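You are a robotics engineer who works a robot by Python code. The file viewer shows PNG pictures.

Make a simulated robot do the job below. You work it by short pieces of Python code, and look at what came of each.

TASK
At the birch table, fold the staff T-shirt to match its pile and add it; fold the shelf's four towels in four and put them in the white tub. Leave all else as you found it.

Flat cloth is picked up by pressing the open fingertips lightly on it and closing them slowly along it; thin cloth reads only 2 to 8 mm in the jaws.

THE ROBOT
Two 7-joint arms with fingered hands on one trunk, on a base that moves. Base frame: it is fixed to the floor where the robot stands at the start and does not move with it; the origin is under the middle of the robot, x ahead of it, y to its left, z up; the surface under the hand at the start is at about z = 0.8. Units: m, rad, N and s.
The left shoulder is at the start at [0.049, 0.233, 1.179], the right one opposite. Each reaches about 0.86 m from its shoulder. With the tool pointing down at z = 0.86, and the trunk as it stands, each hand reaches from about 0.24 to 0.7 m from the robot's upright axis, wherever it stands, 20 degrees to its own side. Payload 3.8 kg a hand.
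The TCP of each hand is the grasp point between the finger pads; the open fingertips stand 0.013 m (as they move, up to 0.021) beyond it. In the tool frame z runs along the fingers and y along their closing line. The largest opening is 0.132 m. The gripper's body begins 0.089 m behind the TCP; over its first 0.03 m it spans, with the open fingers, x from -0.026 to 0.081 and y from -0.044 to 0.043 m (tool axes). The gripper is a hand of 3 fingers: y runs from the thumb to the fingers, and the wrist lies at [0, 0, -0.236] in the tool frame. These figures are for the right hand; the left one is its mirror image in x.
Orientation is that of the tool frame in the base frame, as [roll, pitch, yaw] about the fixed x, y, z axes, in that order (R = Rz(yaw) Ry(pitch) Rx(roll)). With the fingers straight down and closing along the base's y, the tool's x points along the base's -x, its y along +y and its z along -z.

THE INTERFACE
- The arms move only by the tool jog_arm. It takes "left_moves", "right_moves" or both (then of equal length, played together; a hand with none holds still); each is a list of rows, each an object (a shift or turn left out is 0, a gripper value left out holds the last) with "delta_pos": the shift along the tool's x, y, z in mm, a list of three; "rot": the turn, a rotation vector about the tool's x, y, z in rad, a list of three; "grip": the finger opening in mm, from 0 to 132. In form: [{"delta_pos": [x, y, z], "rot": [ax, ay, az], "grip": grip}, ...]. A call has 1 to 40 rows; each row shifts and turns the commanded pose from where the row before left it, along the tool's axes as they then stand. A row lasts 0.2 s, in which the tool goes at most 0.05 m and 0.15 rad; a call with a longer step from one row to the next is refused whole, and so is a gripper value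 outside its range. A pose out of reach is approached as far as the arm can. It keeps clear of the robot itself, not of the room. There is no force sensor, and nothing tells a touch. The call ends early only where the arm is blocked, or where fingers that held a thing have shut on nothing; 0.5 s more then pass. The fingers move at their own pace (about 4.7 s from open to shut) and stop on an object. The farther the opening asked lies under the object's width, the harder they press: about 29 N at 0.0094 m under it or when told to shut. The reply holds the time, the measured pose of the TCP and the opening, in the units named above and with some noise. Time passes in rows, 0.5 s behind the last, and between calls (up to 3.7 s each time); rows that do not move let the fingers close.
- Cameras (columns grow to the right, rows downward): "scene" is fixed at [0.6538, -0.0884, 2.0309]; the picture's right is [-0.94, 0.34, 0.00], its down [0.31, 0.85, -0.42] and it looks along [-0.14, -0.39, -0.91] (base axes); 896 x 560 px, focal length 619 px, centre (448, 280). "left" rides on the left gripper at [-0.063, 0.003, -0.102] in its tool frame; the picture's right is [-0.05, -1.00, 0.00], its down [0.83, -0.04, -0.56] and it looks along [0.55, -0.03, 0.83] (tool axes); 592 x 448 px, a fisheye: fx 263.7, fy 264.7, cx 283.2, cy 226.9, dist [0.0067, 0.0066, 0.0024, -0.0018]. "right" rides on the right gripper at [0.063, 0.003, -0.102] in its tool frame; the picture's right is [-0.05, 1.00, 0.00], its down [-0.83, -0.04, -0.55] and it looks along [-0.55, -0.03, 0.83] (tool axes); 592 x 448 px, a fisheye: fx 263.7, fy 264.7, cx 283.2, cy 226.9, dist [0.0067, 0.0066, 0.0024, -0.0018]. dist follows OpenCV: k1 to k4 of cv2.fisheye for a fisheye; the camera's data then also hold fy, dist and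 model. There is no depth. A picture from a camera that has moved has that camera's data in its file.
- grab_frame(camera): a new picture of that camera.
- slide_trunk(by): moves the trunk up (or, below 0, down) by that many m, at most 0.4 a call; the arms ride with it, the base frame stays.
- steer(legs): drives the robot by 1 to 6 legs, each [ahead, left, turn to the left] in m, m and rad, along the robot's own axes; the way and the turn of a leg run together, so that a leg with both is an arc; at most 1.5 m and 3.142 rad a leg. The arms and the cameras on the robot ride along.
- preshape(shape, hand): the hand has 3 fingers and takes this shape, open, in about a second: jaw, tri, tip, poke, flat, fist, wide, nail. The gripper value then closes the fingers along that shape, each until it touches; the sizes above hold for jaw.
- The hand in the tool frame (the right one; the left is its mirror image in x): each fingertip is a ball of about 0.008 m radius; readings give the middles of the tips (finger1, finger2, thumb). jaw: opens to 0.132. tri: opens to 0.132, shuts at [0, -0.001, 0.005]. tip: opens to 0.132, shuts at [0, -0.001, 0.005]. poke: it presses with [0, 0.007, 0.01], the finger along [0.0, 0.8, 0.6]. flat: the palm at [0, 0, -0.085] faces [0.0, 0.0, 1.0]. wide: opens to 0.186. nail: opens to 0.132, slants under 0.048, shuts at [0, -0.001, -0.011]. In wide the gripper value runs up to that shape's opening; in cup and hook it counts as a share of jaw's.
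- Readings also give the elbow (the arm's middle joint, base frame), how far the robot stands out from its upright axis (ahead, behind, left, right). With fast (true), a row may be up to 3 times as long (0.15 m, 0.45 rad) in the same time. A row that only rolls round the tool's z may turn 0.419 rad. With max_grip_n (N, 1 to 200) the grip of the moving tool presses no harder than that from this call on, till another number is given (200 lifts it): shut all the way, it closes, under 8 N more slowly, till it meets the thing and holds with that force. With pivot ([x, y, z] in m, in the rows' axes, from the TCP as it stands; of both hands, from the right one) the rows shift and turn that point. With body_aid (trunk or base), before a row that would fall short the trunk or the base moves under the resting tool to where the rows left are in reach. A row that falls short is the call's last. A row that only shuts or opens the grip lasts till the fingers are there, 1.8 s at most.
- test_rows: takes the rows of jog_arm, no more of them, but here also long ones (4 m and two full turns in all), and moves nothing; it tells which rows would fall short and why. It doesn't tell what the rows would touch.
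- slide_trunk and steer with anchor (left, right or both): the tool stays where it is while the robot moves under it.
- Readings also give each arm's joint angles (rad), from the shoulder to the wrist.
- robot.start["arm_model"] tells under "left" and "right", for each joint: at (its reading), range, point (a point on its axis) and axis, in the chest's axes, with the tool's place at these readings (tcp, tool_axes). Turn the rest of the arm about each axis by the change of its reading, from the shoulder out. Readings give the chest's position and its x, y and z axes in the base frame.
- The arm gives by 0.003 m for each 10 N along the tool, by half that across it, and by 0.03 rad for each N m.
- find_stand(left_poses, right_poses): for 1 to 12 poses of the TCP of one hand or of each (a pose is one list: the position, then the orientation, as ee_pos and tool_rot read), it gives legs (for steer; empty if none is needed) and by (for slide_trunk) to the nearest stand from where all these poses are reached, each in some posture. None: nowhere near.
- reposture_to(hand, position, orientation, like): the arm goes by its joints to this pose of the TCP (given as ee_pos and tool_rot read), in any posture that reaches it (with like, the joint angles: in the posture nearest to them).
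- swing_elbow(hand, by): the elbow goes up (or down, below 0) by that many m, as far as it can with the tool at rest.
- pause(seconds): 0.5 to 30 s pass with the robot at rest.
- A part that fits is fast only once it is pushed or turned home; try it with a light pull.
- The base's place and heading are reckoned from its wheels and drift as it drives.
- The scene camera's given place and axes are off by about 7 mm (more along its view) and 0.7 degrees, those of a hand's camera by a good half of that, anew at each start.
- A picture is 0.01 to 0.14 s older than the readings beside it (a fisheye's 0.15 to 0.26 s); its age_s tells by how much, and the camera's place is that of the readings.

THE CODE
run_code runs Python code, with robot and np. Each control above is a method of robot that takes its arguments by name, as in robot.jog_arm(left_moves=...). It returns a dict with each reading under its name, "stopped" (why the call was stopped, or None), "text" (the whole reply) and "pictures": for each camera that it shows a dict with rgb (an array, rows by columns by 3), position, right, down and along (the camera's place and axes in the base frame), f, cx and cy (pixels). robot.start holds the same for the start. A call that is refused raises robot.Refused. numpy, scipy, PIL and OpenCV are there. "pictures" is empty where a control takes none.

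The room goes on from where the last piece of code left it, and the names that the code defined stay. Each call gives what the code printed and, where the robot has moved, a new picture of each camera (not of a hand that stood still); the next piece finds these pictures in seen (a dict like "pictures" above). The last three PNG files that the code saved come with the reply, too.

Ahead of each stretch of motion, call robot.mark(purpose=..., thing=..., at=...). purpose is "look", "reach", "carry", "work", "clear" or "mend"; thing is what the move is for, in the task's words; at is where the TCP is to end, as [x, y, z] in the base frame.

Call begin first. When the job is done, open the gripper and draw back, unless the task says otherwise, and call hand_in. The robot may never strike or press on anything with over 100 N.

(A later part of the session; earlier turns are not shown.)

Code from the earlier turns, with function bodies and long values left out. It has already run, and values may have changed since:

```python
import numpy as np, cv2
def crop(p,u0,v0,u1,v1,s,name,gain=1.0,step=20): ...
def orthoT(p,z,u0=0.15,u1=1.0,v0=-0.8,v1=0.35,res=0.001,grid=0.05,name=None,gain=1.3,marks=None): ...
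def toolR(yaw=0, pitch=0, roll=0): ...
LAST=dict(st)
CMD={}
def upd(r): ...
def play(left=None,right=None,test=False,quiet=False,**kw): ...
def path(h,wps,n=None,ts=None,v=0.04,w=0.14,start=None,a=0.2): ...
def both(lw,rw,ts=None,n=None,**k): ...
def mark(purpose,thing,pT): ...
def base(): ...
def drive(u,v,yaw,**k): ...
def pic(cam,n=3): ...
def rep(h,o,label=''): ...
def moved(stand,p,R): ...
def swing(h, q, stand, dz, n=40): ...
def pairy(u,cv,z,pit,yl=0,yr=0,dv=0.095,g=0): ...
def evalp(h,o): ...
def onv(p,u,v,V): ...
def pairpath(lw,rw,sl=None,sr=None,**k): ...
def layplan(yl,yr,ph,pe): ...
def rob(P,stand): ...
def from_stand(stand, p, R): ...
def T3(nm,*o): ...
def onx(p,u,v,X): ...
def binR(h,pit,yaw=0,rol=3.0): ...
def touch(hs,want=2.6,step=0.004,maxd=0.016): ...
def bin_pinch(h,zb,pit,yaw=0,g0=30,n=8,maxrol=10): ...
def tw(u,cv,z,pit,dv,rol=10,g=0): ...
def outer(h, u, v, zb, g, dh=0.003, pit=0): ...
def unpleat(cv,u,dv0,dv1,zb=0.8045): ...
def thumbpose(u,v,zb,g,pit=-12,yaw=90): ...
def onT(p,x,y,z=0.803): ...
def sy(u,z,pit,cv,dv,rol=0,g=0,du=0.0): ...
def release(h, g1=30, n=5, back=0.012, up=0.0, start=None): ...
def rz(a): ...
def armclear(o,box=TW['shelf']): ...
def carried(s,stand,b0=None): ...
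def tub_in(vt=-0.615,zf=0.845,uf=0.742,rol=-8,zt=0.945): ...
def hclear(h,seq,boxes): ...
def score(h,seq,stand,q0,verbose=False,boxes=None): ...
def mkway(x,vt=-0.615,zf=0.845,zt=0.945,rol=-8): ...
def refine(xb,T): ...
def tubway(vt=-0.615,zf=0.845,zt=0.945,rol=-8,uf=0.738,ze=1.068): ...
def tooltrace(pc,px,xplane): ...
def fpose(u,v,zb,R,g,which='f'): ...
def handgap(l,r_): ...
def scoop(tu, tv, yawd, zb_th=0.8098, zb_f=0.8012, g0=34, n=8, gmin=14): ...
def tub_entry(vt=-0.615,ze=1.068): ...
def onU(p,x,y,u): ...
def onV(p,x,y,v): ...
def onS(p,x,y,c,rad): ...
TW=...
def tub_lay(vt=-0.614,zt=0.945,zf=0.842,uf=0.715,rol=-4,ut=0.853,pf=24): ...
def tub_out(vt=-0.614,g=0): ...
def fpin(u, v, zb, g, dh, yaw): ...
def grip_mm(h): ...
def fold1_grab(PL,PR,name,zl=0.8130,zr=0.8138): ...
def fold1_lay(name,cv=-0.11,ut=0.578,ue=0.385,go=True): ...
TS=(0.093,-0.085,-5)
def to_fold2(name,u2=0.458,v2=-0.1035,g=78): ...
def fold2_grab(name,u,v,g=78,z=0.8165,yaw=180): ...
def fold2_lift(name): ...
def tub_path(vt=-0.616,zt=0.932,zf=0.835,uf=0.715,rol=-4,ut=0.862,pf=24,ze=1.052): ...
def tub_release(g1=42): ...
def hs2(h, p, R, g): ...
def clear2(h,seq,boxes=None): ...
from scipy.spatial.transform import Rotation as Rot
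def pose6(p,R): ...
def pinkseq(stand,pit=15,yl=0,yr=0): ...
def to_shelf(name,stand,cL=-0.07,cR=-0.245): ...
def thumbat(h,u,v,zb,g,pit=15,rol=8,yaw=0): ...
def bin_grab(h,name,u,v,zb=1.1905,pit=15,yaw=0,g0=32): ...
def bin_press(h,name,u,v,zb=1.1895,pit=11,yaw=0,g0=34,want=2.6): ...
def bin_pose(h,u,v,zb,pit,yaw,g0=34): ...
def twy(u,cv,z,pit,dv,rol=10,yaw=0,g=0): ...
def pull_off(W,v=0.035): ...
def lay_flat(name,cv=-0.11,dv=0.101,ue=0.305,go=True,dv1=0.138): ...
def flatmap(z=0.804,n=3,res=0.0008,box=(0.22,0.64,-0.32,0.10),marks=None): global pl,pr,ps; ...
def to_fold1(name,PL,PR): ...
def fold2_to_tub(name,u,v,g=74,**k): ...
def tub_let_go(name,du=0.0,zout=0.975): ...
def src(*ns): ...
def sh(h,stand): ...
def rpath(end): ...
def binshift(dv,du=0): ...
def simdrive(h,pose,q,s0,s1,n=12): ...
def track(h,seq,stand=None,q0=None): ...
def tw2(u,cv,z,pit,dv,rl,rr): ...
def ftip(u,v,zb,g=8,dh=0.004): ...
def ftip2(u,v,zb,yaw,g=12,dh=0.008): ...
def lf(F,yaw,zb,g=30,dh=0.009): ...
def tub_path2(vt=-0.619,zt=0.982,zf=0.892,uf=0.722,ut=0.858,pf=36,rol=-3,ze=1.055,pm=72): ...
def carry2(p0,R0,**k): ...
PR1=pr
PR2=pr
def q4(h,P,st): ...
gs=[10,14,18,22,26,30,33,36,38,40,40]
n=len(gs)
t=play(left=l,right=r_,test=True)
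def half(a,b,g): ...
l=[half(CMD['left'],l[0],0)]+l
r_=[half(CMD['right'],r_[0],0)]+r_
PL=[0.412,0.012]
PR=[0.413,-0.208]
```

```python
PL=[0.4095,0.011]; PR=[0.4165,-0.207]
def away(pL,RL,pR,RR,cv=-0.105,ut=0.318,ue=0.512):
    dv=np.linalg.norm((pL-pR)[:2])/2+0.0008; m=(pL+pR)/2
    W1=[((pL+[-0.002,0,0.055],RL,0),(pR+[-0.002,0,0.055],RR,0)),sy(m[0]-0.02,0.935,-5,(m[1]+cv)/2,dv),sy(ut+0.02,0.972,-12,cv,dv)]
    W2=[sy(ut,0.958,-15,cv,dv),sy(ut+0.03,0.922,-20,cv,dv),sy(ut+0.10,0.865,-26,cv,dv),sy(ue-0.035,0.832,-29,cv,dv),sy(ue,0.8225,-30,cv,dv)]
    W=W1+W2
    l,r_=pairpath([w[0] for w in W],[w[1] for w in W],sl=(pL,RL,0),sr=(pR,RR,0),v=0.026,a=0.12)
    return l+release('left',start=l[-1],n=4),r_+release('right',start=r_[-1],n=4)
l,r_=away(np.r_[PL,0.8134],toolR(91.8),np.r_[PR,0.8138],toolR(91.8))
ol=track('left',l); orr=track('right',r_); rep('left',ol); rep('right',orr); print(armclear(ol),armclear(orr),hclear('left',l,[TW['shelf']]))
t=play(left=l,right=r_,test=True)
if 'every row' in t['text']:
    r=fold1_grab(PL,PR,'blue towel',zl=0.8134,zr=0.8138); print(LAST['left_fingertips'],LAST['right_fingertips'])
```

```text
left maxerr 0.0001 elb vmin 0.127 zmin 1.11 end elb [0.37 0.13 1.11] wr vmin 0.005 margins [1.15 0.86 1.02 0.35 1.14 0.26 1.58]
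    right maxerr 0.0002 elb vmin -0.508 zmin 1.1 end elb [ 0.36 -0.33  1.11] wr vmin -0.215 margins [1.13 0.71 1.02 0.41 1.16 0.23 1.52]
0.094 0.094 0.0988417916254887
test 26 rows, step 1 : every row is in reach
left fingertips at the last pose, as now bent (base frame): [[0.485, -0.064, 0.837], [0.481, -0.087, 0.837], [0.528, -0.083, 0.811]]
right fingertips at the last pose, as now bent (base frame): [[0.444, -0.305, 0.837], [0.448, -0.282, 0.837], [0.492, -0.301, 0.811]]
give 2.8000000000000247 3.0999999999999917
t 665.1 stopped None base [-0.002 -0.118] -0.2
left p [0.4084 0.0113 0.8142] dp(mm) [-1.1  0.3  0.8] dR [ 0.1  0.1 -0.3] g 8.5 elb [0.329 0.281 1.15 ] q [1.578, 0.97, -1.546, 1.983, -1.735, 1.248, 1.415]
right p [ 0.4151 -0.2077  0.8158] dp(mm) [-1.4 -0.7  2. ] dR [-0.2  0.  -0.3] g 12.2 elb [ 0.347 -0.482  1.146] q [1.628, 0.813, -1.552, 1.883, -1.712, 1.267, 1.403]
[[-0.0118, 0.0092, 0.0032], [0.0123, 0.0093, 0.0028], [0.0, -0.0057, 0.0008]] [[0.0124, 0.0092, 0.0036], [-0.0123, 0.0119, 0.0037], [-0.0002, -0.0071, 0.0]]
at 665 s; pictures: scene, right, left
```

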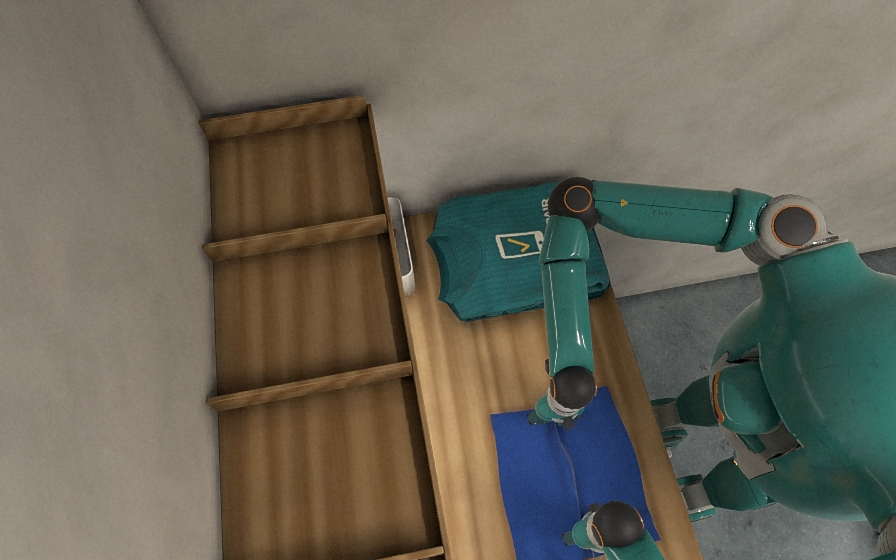

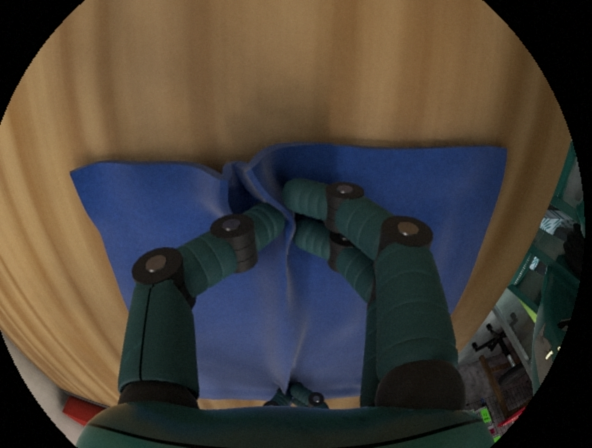

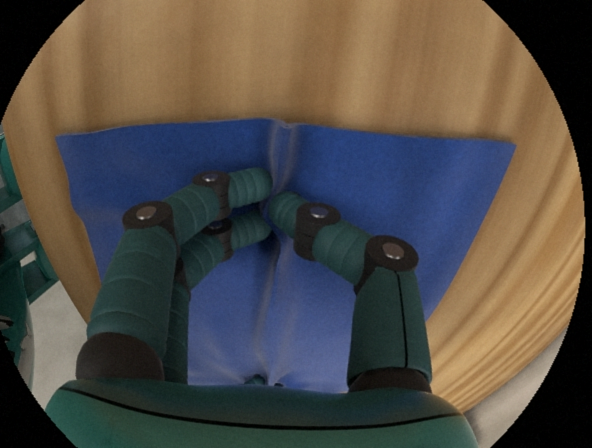

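```python
l,r_=away(*CMD['left'][:2],*CMD['right'][:2])
t=play(left=l,right=r_,test=True)
if 'every row' in t['text']:
    mark('work','blue towel',r_[-1][0]); r=play(left=l,right=r_); flatmap()
```

```text
test 26 rows, step 1 : every row is in reach
left fingertips at the last pose, as now bent (base frame): [[0.5, -0.066, 0.83], [0.496, -0.09, 0.83], [0.512, -0.08, 0.824]]
right fingertips at the last pose, as now bent (base frame): [[0.46, -0.308, 0.83], [0.461, -0.284, 0.831], [0.477, -0.299, 0.825]]
t 670.8 stopped None base [-0.002 -0.118] -0.2
left p [0.5133 0.0051 0.8281] dp(mm) [-1.2  0.2  0.1] dR [ 0.1 -0.1 -0. ] g 29.6 elb [0.371 0.13  1.111] q [1.627, 0.469, -1.491, 0.686, -1.21, 1.747, 0.539]
right p [ 0.5138 -0.2158  0.8288] dp(mm) [-0.7 -0.9  0.8] dR [-0.  -0.2 -0.1] g 29.4 elb [ 0.366 -0.333  1.106] q [1.651, 0.33, -1.482, 0.525, -1.22, 1.772, 0.513]
at 671 s; pictures: scene, right, left, o.png
```

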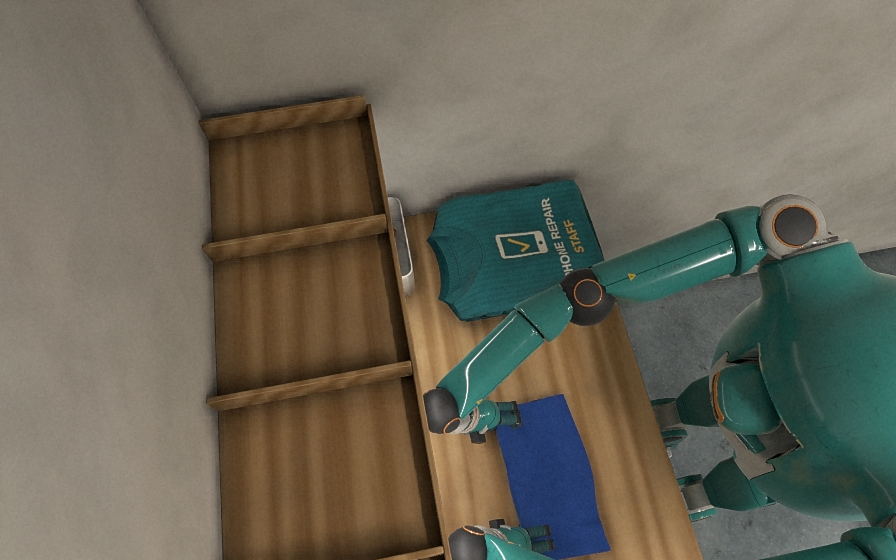

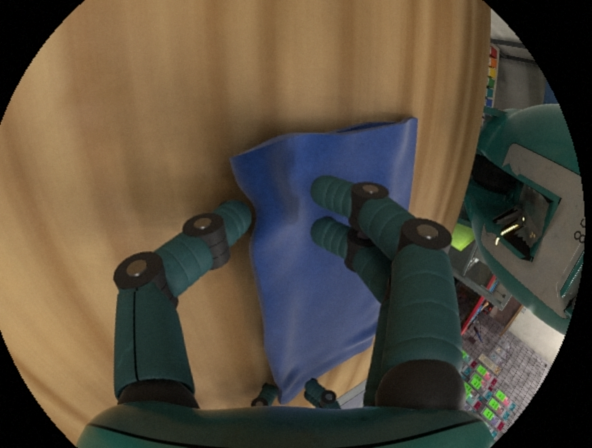

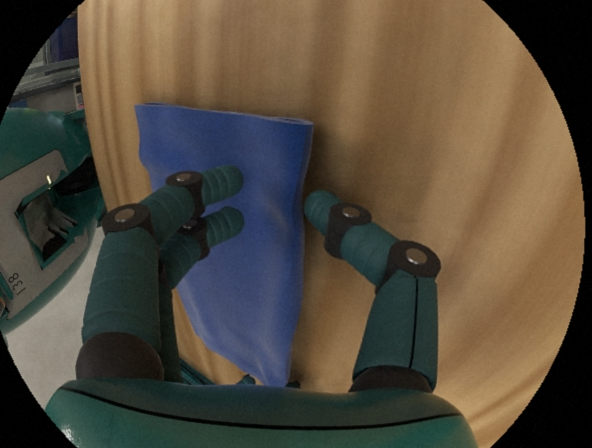

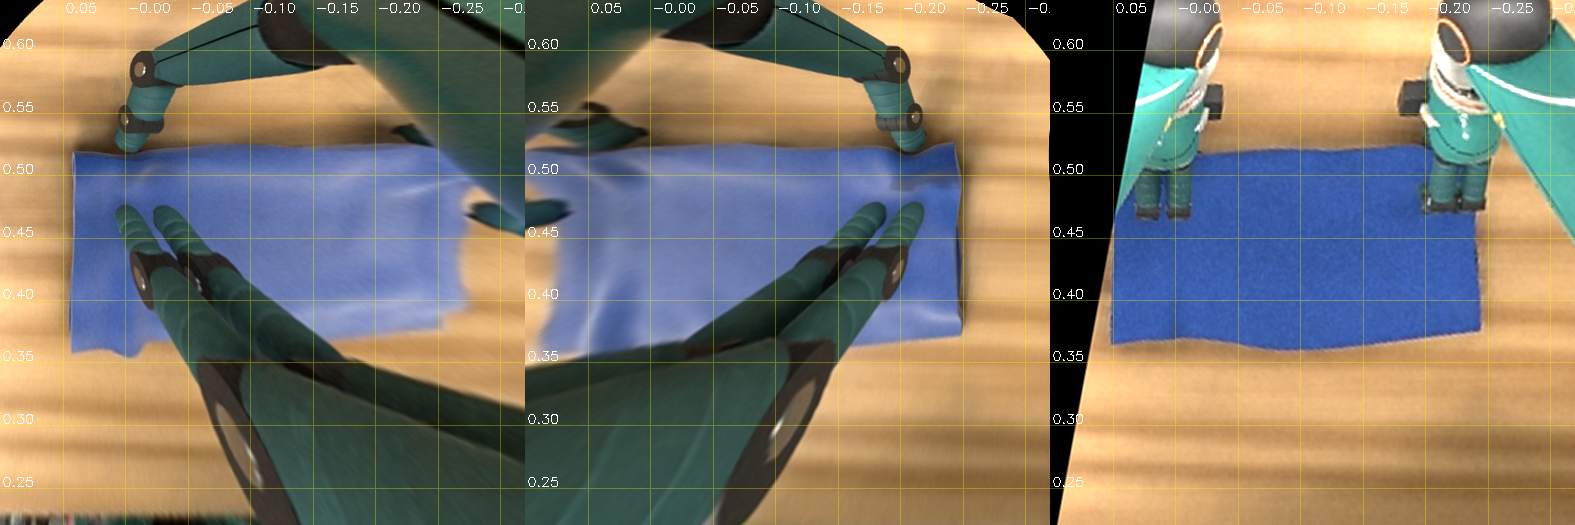

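```python
hv=(np.array([0.443,-0.088,0.858]),toolR(180),74); e=carried(hv,base(),TS); print(e[0].round(3))
l,r_=both([([0.52,0.012,0.862],toolR(90,-26),30),([0.46,0.06,0.91],toolR(90,-10,-3),30),([0.395,0.09,0.935],toolR(90,3,-5),30)],
          [([0.52,-0.214,0.862],toolR(96,-26),36),([0.44,-0.16,0.885],toolR(135,-12),56),e])
print(len(l),handgap(l,r_)); rep('left',track('left',l)); rep('right',track('right',r_))
t=play(left=l,right=r_,test=True)
if 'every row' in t['text']:
    mark('reach','blue towel',hv[0]); play(left=l,right=r_,quiet=True); drive(*TS); flatmap(marks=[CMD['right'][0]])
```

```text
[ 0.347 -0.092  0.858]
15 0.11
    left maxerr 0.0003 elb vmin 0.131 zmin 1.11 end elb [0.24 0.37 1.22] wr vmin 0.006 margins [1.28 0.88 1.08 0.3  1.37 0.26 1.82]
    right maxerr 0.0003 elb vmin -0.427 zmin 1.12 end elb [ 0.37 -0.38  1.15] wr vmin -0.215 margins [1.23 0.77 1.09 0.55 1.19 0.24 2.48]
test 15 rows, step 1 : every row is in reach
left fingertips at the last pose, as now bent (base frame): [[0.383, 0.039, 0.928], [0.379, 0.015, 0.93], [0.427, 0.02, 0.933]]
right fingertips at the last pose, as now bent (base frame): [[0.337, -0.172, 0.853], [0.313, -0.17, 0.853], [0.328, -0.124, 0.854]]
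t 675.7 stopped None base [ 0.093 -0.091] -5.4
left p [0.507  0.0864 0.9345] dp(mm) [0. 0. 0.] dR [0. 0. 0.] g 29.9 elb [0.38  0.379 1.224] q [1.67, 1.41, -1.391, 2.224, -1.497, 1.279, 1.187]
right p [ 0.4433 -0.0903  0.8582] dp(mm) [0. 0. 0.] dR [0. 0. 0.] g 73.3 elb [ 0.443 -0.383  1.154] q [1.744, 0.522, -1.48, 1.916, -1.669, 1.382, 0.105]
at 676 s; pictures: scene, right, left, o.png
```

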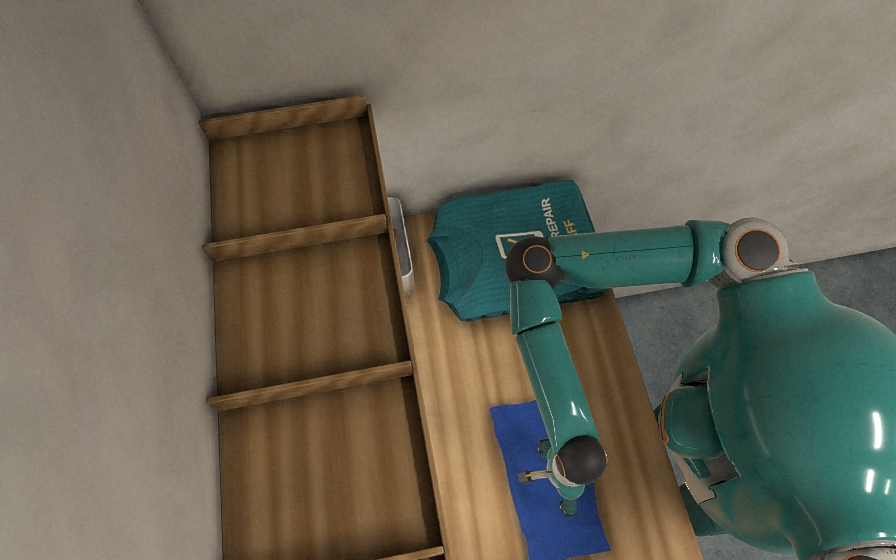

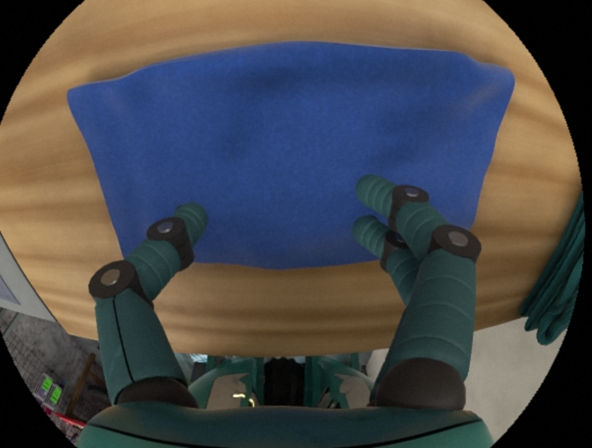

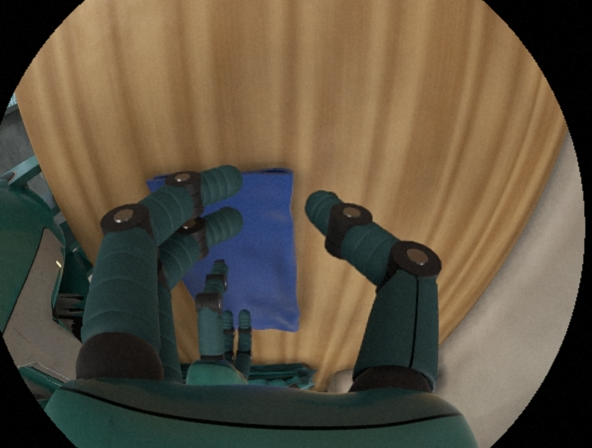

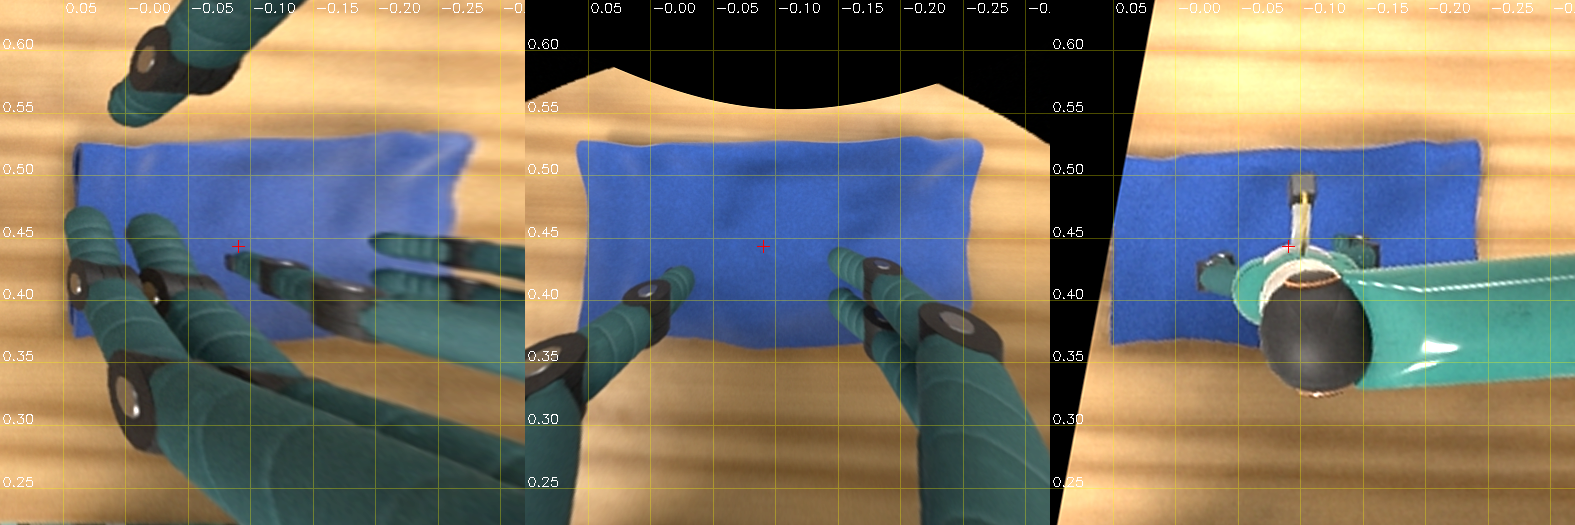

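```python
KB=dict(vt=-0.620,zt=1.0,zf=0.912,uf=0.725,ut=0.86,pf=38,rol=-3,ze=1.057,pm=71)
p0=np.array([0.447,-0.089,0.8165]); s_=carry2(p0,toolR(181),**KB); clear2('right',s_)
qR=np.array(LAST['right_joint angles'])
for sw in(0,-0.03):
    s,o=score('right',s_,None,swing('right',qR,None,sw) if sw else qR,True); print('min q6',min(x[0][5] for x in o).round(2))
```

```text
right 49 {'shelf': (0.023, 36, 1), 'tubL': (0.065, 48, 11), 'tubR': (0.061, 47, 6), 'tubF': (0.024, 48, 11), 'tubB': (0.079, 40, 5)}
mg 0.42 err 0.0003 elb -0.637 arm 0.023 hand 0.022 dq 0.35 score 0.73
min q6 0.06
mg 0.41 err 0.0003 elb -0.641 arm 0.023 hand 0.022 dq 0.2 score 0.66
min q6 0.21
at 676 s; pictures: none, as the robot has not moved
```

```python
mark('reach','blue towel',p0); r=robot.swing_elbow(hand='right',by=-0.035); upd(r)
r=fold2_grab('blue towel',0.447,-0.089,g=74,yaw=181); print(LAST['right_fingertips'])
pr=pic('right',3); crop(pr,130,30,470,310,3,'a.png',gain=2.0)
```

```text
give 2.8000000000000247
t 682.5 stopped None base [ 0.094 -0.091] -5.5
left p [0.5062 0.0862 0.9351] dp(mm) [-0.8 -0.1  0.6] dR [-0.  -0.1  0. ] g 29.9 elb [0.38  0.379 1.224] q [1.672, 1.41, -1.391, 2.224, -1.497, 1.279, 1.187]
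right p [ 0.4469 -0.0889  0.8187] dp(mm) [-0.1  0.1  2.2] dR [-0.1 -0.  -0.2] g 13.2 elb [ 0.437 -0.383  1.104] q [1.6, 0.478, -1.443, 1.861, -1.798, 1.429, 0.051]
[[0.0116, 0.0121, 0.0044], [-0.0118, 0.0103, 0.0034], [0.0004, -0.0082, 0.0012]]
at 683 s; pictures: scene, right, a.png
```

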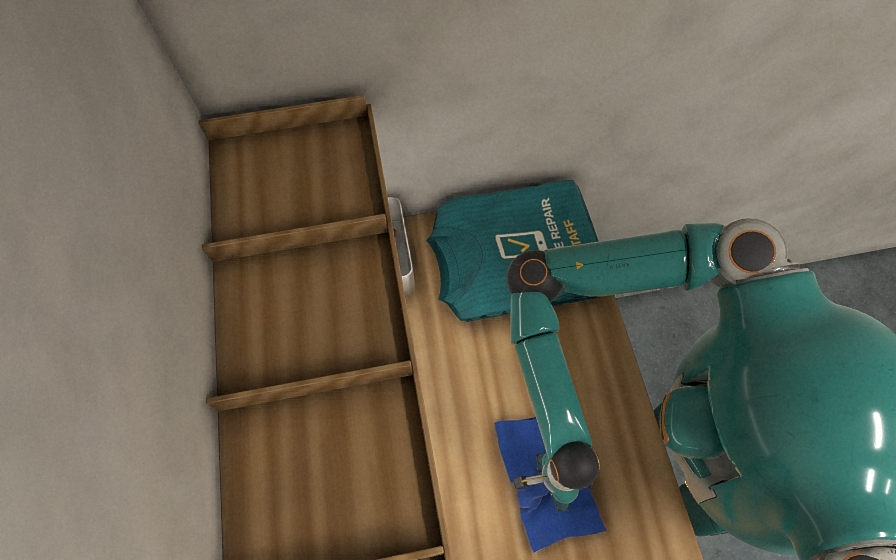

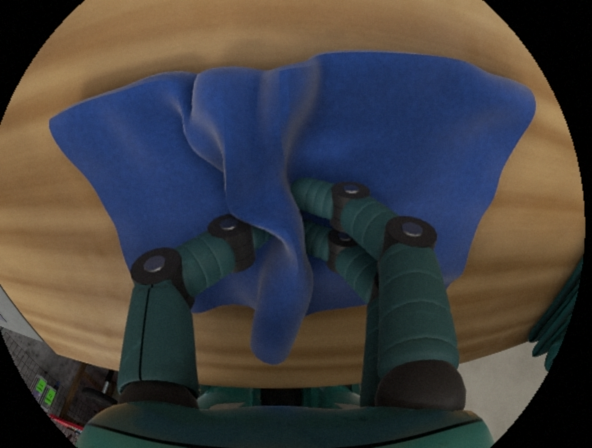

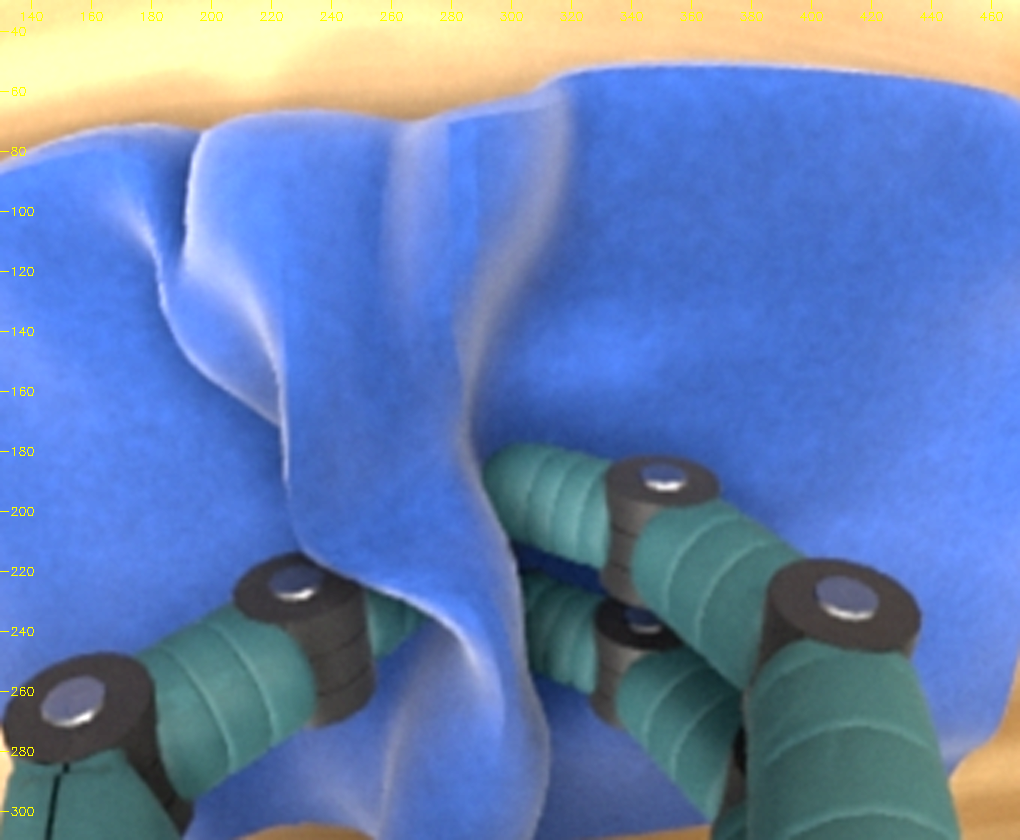

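```python
p0,R0,_=CMD['right']
b1=path('right',[(p0+[0.002,0,0.065],R0,0),([p0[0]+0.012,p0[1]-0.008,0.95],toolR(174),0)],v=0.025,a=0.2)
mark('carry','blue towel',[0.725,-0.62,0.912]); r=play(right=b1); print(LAST['right_fingertips'])
pl=pic('left',4); pr=pic('right',3); crop(pr,150,30,450,330,3,'a.png',gain=2.2); crop(pl,150,200,380,400,4,'b.png',gain=2.2)
```

```text
t 684.3 stopped None base [ 0.094 -0.091] -5.5
left p [0.5064 0.0864 0.935 ] dp(mm) [-0.6 -0.   0.5] dR [0.  0.  0.1] g 29.9 elb [0.38  0.379 1.224] q [1.672, 1.412, -1.391, 2.224, -1.497, 1.279, 1.187]
right p [ 0.4586 -0.0974  0.9507] dp(mm) [-0.4 -0.4  0.7] dR [ 0.2 -0.2  0.1] g 12.6 elb [ 0.441 -0.397  1.179] q [1.782, 0.581, -1.243, 1.915, -1.538, 1.592, 0.145]
[[0.0116, 0.0121, 0.0044], [-0.0118, 0.0103, 0.0034], [0.0, -0.0089, 0.0012]]
at 686 s; pictures: scene, right, a.png, b.png
```

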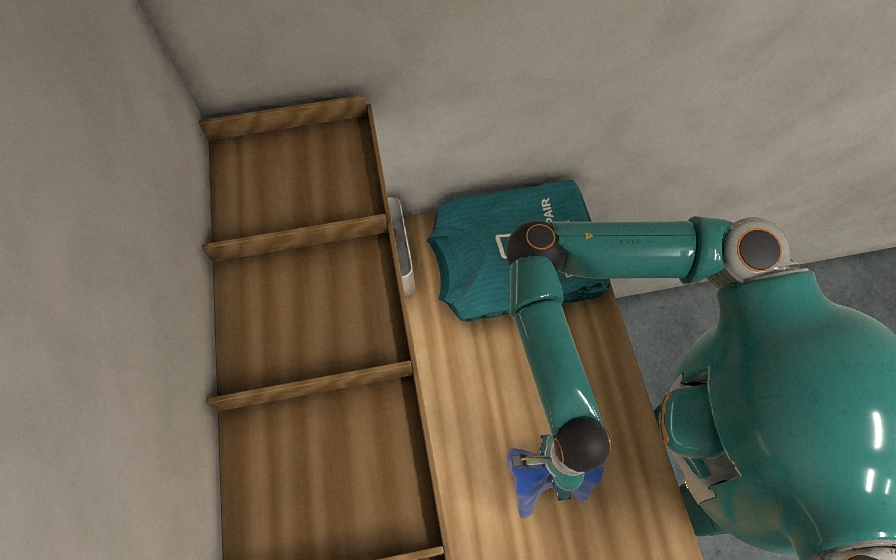

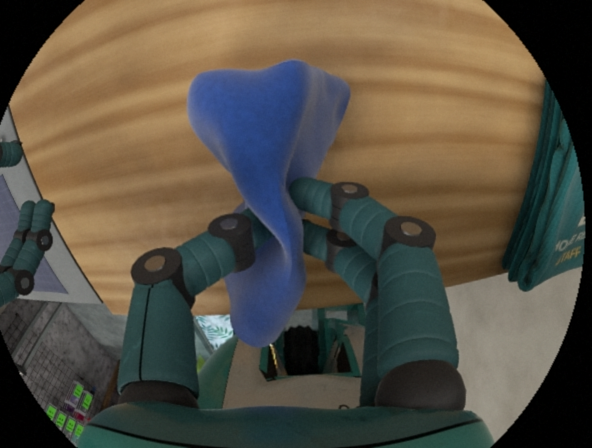

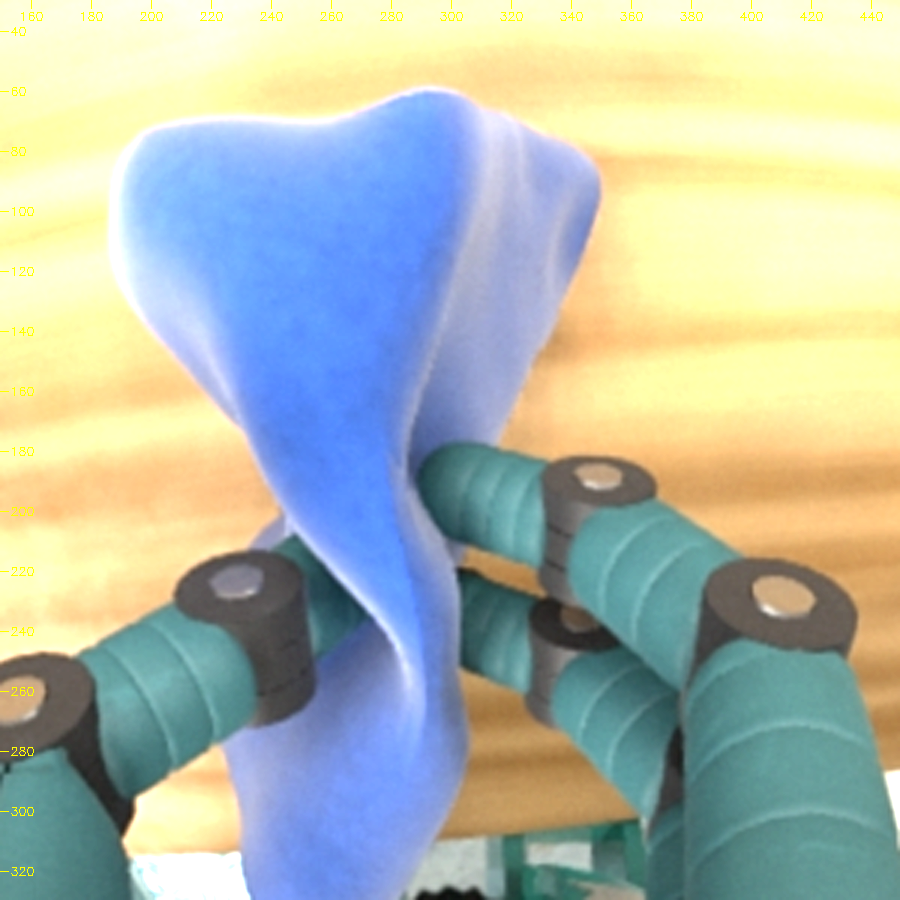

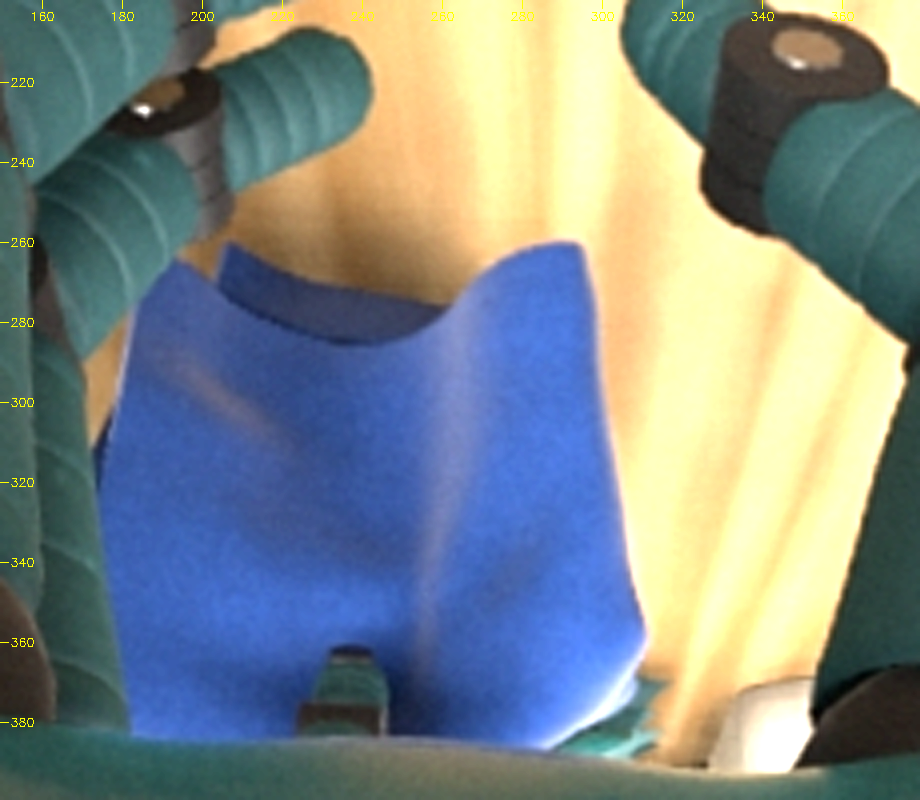

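```python
b2=path('right',[([0.50,-0.135,0.988],toolR(138,8),0),([0.55,-0.18,1.005],rz(10)@toolR(90,18),0)],v=0.04,a=0.15)
r=play(right=b2); print(LAST['right_fingertips'])
pl=pic('left',4); pr=pic('right',3); ps=pic('scene',3); crop(pr,130,10,470,350,3,'a.png',gain=2.2); crop(pl,220,260,400,410,5,'b.png',gain=2.2); crop(ps,420,350,600,520,5,'c.png',gain=2.0)
```

```text
t 688.3 stopped None base [ 0.094 -0.091] -5.5
left p [0.5063 0.0863 0.935 ] dp(mm) [-0.7 -0.   0.5] dR [0.  0.  0.1] g 29.9 elb [0.38  0.379 1.224] q [1.672, 1.412, -1.391, 2.224, -1.497, 1.279, 1.187]
right p [ 0.5493 -0.1805  1.0059] dp(mm) [-0.7 -0.5  0.9] dR [ 0.2 -0.4 -0.2] g 11.8 elb [ 0.407 -0.483  1.203] q [1.763, 0.876, -1.155, 2.014, -1.735, 1.548, 1.257]
[[0.0123, 0.01, 0.0043], [-0.0127, 0.0101, 0.0027], [-0.0002, -0.0082, 0.0012]]
at 689 s; pictures: scene, right, a.png, b.png, c.png
```

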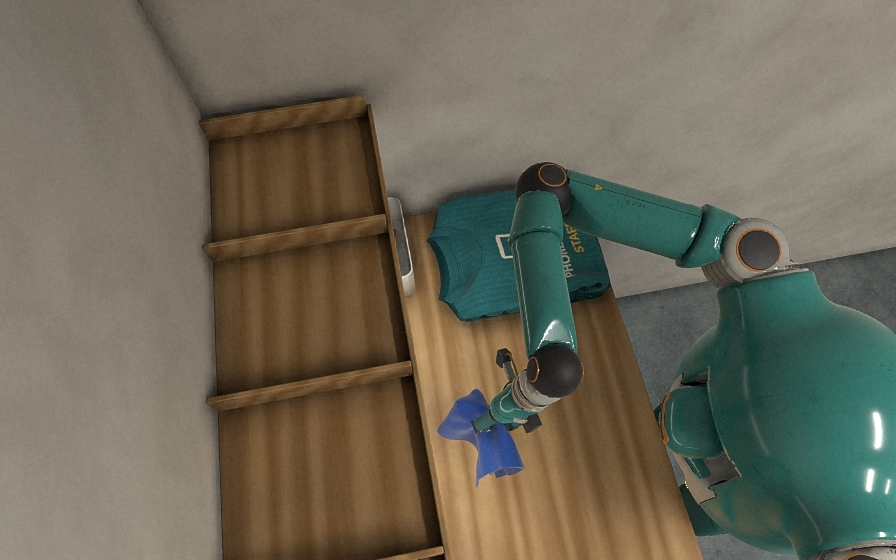

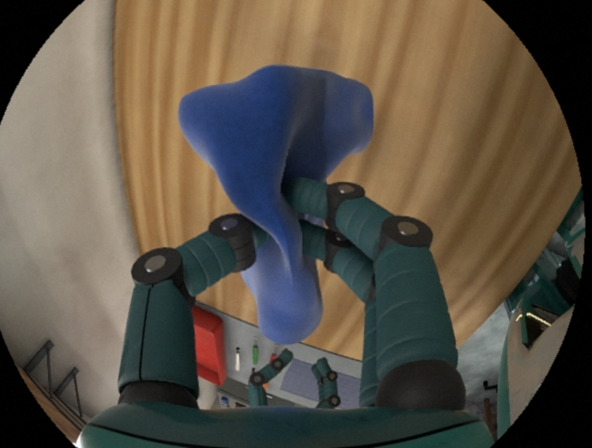

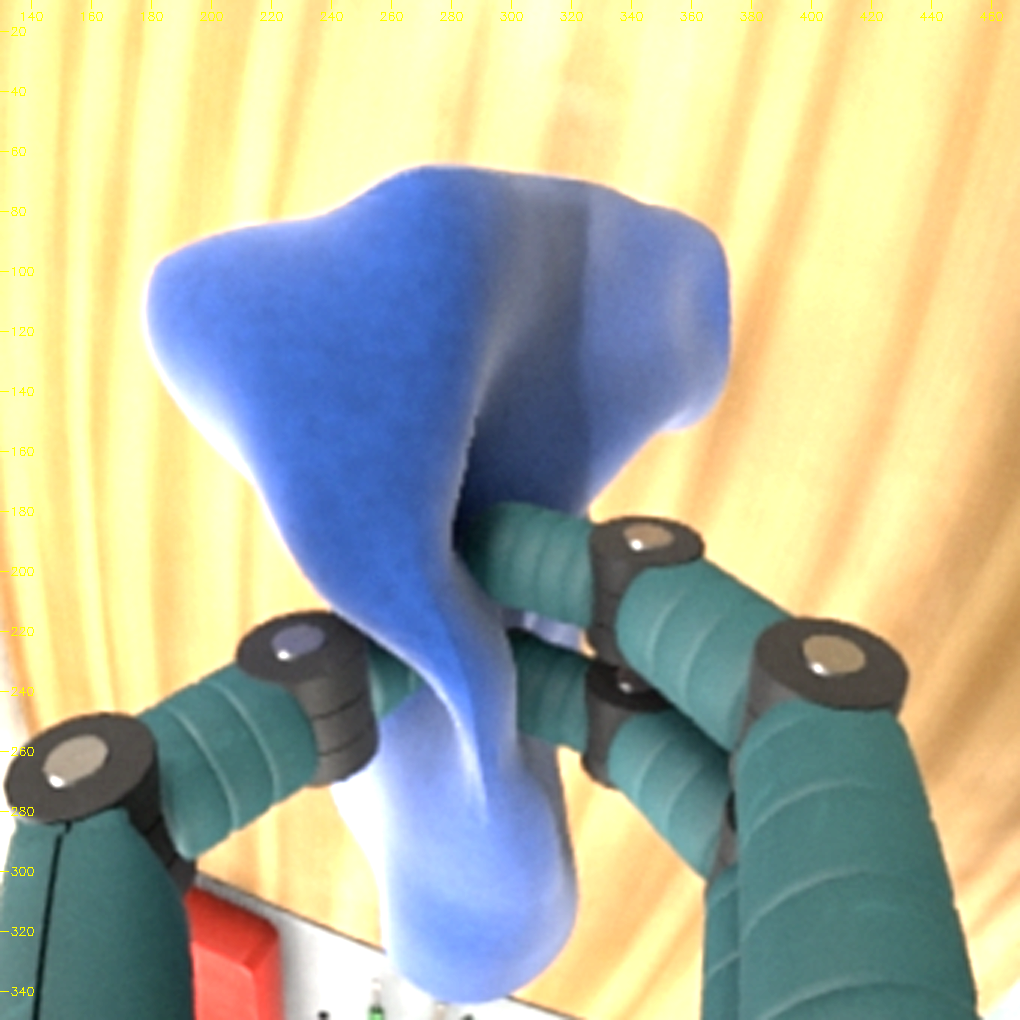

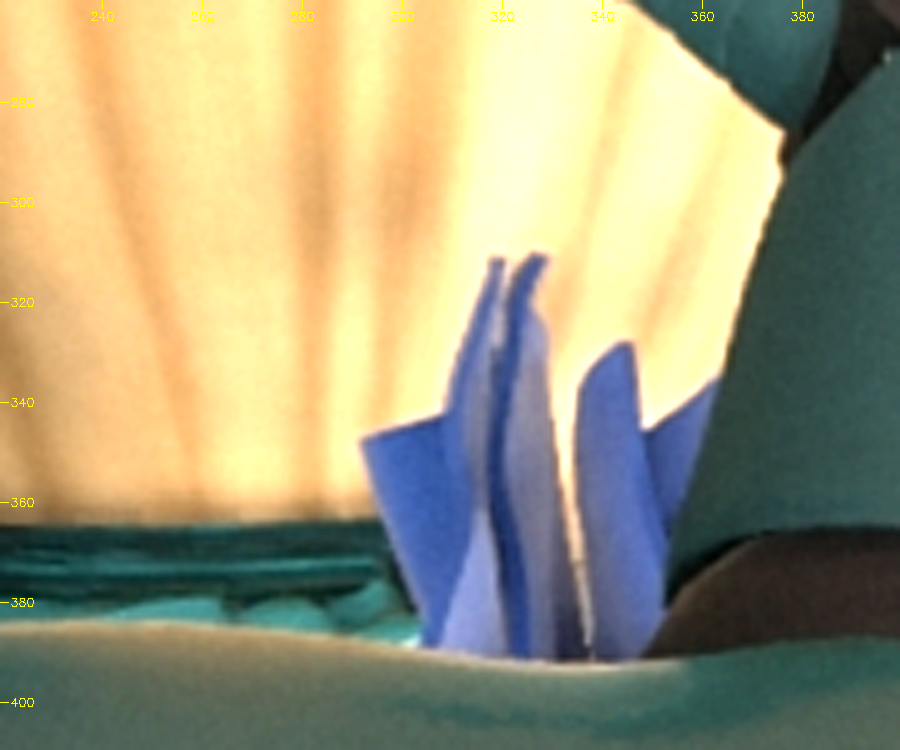

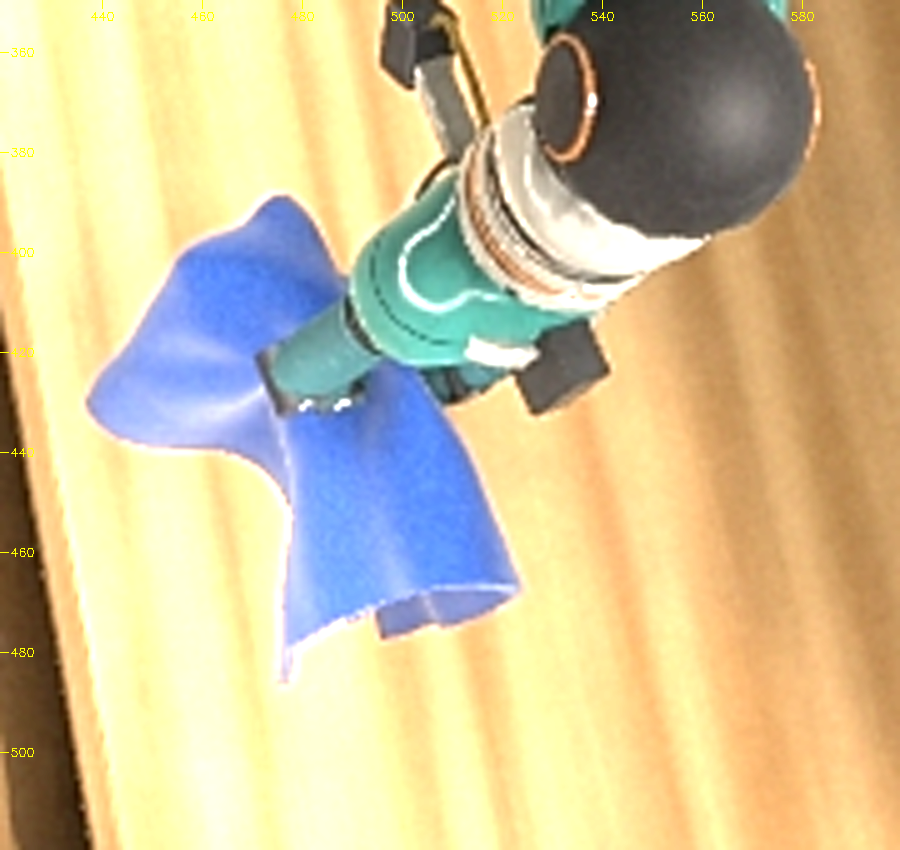

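```python
KB=dict(vt=-0.620,zt=1.0,zf=0.912,uf=0.725,ut=0.856,pf=38,rol=-3,ze=1.058,pm=71)
w=tub_path2(**KB)
b=path('right',w[:3],v=0.036,a=0.15); c=path('right',w[3:],start=b[-1],v=0.026,a=0.15)
s,o=score('right',b+c,None,np.array(LAST['right_joint angles']),True); cl=clear2('right',b+c); print(min(x[0][5] for x in o))
t=play(right=b+c,test=True)
if s>0.4 and cl>0.004 and 'every row' in t['text']:
    r=play(right=b)
    pr=pic('right',4); PR3=pr; crop(pr,0,0,592,448,2,'a.png',gain=1.7,step=40)
```

```text
mg 0.45 err 0.0003 elb -0.64 arm 0.025 hand 0.021 dq 0.2 score 0.67
right 32 {'shelf': (0.023, 19, 1), 'tubL': (0.065, 31, 11), 'tubR': (0.061, 30, 6), 'tubF': (0.024, 31, 11), 'tubB': (0.081, 23, 5)}
0.2035792461501463
test 32 rows, step 1 : every row is in reach
right fingertips at the last pose, as now bent (base frame): [[0.605, -0.743, 0.904], [0.608, -0.719, 0.904], [0.619, -0.732, 0.917]]
t 692.9 stopped None base [ 0.094 -0.091] -5.5
left p [0.5064 0.0863 0.9351] dp(mm) [-0.6 -0.1  0.6] dR [0.  0.  0.1] g 29.9 elb [0.38  0.379 1.224] q [1.67, 1.41, -1.391, 2.224, -1.499, 1.278, 1.187]
right p [ 0.7639 -0.6202  1.0583] dp(mm) [-1.1 -0.2  0.3] dR [-0.2 -0.1 -0.1] g 9.8 elb [ 0.244 -0.63   1.174] q [1.234, 1.478, -1.047, 1.412, -2.03, 0.258, 0.567]
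at 694 s; pictures: scene, right, a.png
```

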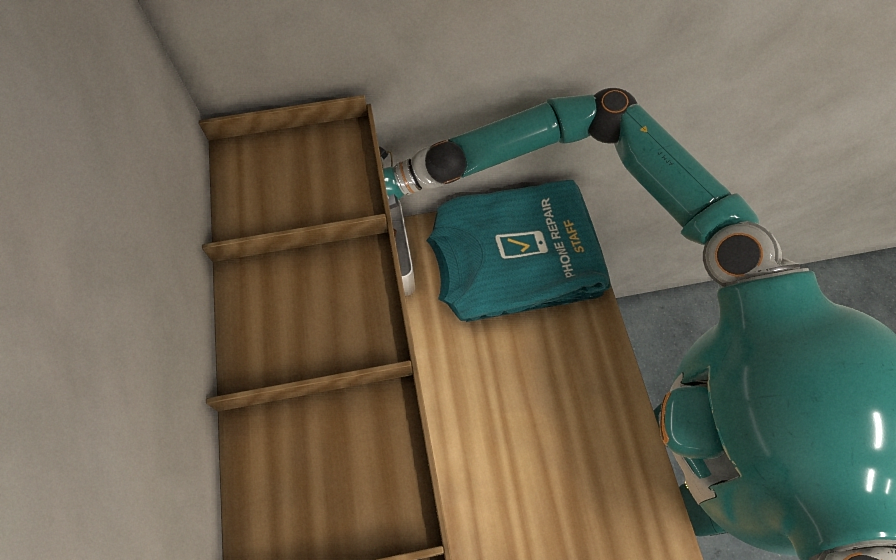

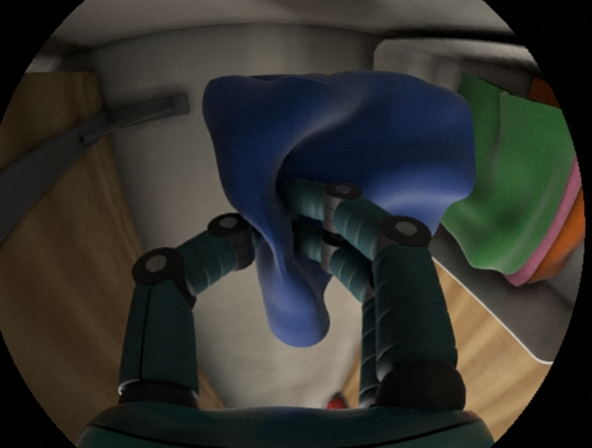

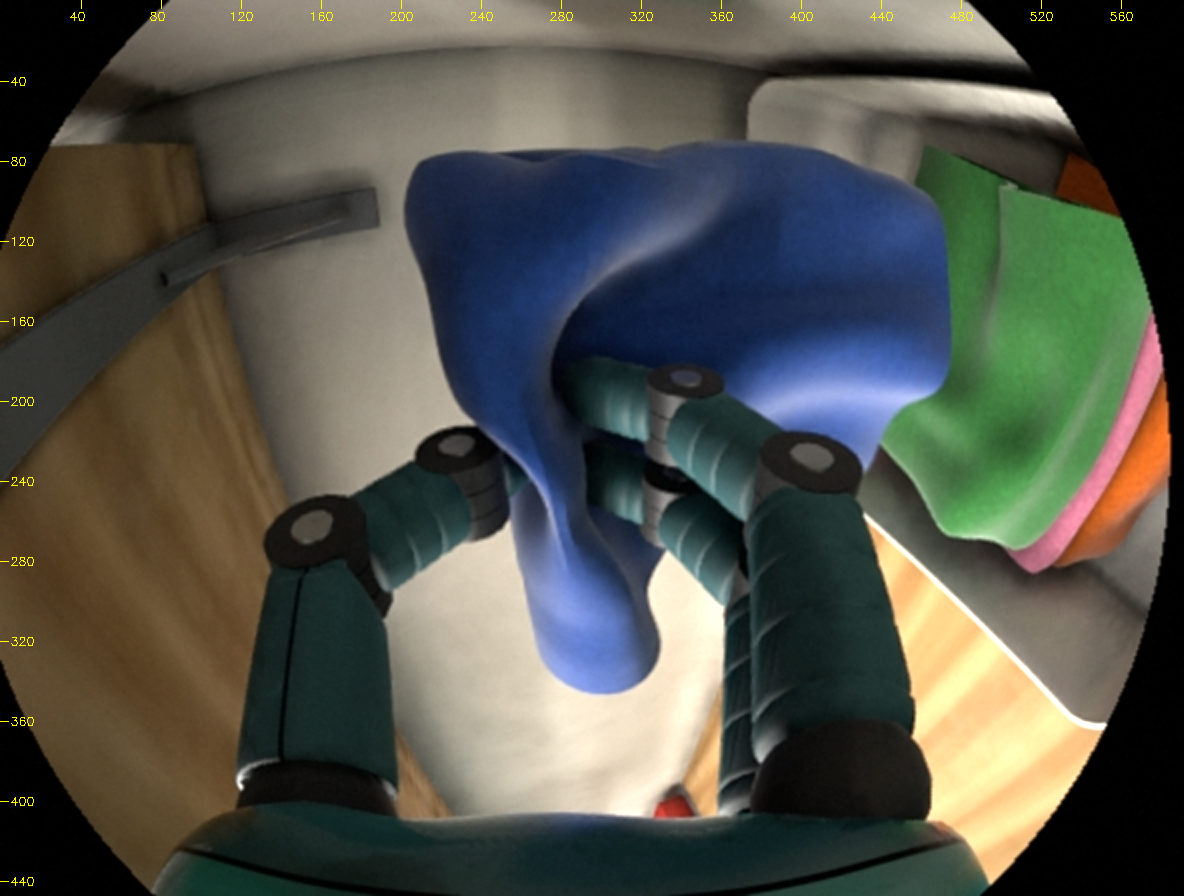

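```python
T3('green far right',(PR2,303.5,58.5),(PR3,462,72)); T3('green pleat end',(PR2,337,66),(PR3,500,91)); T3('green left bump',(PR2,342,236),(PR3,475,266))
for nm,P,pts in(('now',PR3,[(432,256),(480,304),(530,354),(400,36),(480,40),(373,65)]),('before',PR1,[(432,256),(480,304),(530,352),(400,33),(480,36),(367,60)])):
    print(nm,[onT(P,*px,0.903)[:2].round(3) for px in pts])
orthoT(PR3,0.903,0.60,0.95,-0.76,-0.48,0.0005,grid=0.02,gain=1.7,name='a.png');
```

```text
green far right [ 0.8117 -0.6987  0.8704] [0.0004 0.0004]
green pleat end [ 0.7618 -0.6892  0.8892] [0.0007 0.0007]
green left bump [ 0.7329 -0.5563  0.9073] [0.0005 0.0005]
now [array([ 0.781, -0.531]), array([ 0.713, -0.527]), array([ 0.65 , -0.528]), array([ 0.861, -0.725]), array([ 0.776, -0.723]), array([ 0.902, -0.695])]
before [array([ 0.776, -0.532]), array([ 0.71 , -0.527]), array([ 0.649, -0.528]), array([ 0.853, -0.725]), array([ 0.771, -0.723]), array([ 0.902, -0.698])]
at 694 s; pictures: a.png
```

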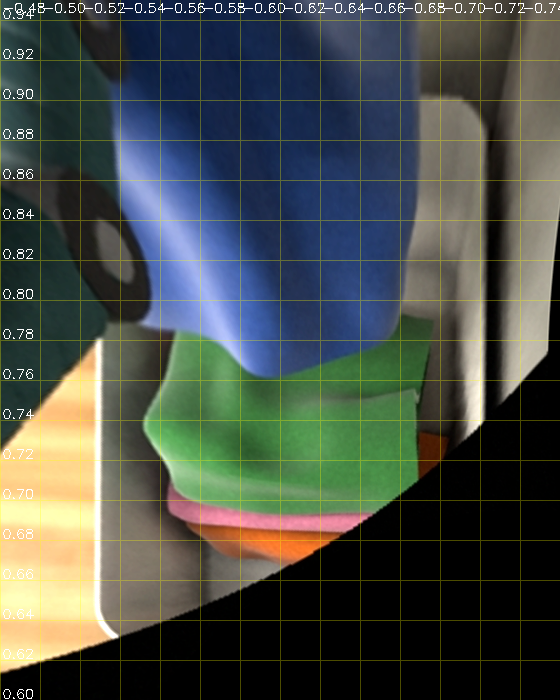

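```python
vt=-0.624
c=path('right',[([0.842,vt,1.04],toolR(90,72),0),([0.864,vt,1.003],toolR(90,69),0),([0.855,vt,0.98],toolR(90,63,-1),0),([0.828,vt,0.957],toolR(90,55,-1),0),([0.785,vt,0.931],toolR(90,45,-2),0),([0.742,vt,0.909],toolR(90,38,-3),0)],v=0.024,a=0.15)
s,o=score('right',c,None,np.array(LAST['right_joint angles']),True); cl=clear2('right',c); print(min(x[0][5] for x in o),min(x[0][3] for x in o))
t=play(right=c,test=True)
if s>0.4 and cl>0.004 and 'every row' in t['text']:
    mark('carry','blue towel',c[-1][0]); r=play(right=c)
    pr=pic('right',4); crop(pr,80,0,500,400,2,'a.png',gain=1.7,step=40)
```

```text
mg 0.66 err 0.0002 elb -0.626 arm 0.023 hand 0.021 dq 0.24 score 0.74
right 15 {'shelf': (0.022, 2, 1), 'tubL': (0.069, 14, 11), 'tubR': (0.057, 12, 6), 'tubF': (0.039, 14, 11), 'tubB': (0.066, 7, 9)}
0.20206283287881333 0.6910071139996424
test 15 rows, step 1 : every row is in reach
right fingertips at the last pose, as now bent (base frame): [[0.622, -0.749, 0.903], [0.626, -0.726, 0.902], [0.637, -0.739, 0.914]]
t 697.6 stopped None base [ 0.094 -0.091] -5.5
left p [0.5064 0.0864 0.9348] dp(mm) [-0.6 -0.   0.3] dR [0.  0.  0.1] g 29.9 elb [0.38  0.379 1.224] q [1.669, 1.408, -1.393, 2.222, -1.499, 1.278, 1.187]
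right p [ 0.7417 -0.6247  0.91  ] dp(mm) [-0.3 -0.7  1. ] dR [ 0.2 -0.3 -0.1] g 8.6 elb [ 0.304 -0.599  1.16 ] q [1.4, 1.285, -1.318, 1.127, -1.552, 0.674, 0.094]
at 698 s; pictures: scene, right, a.png
```

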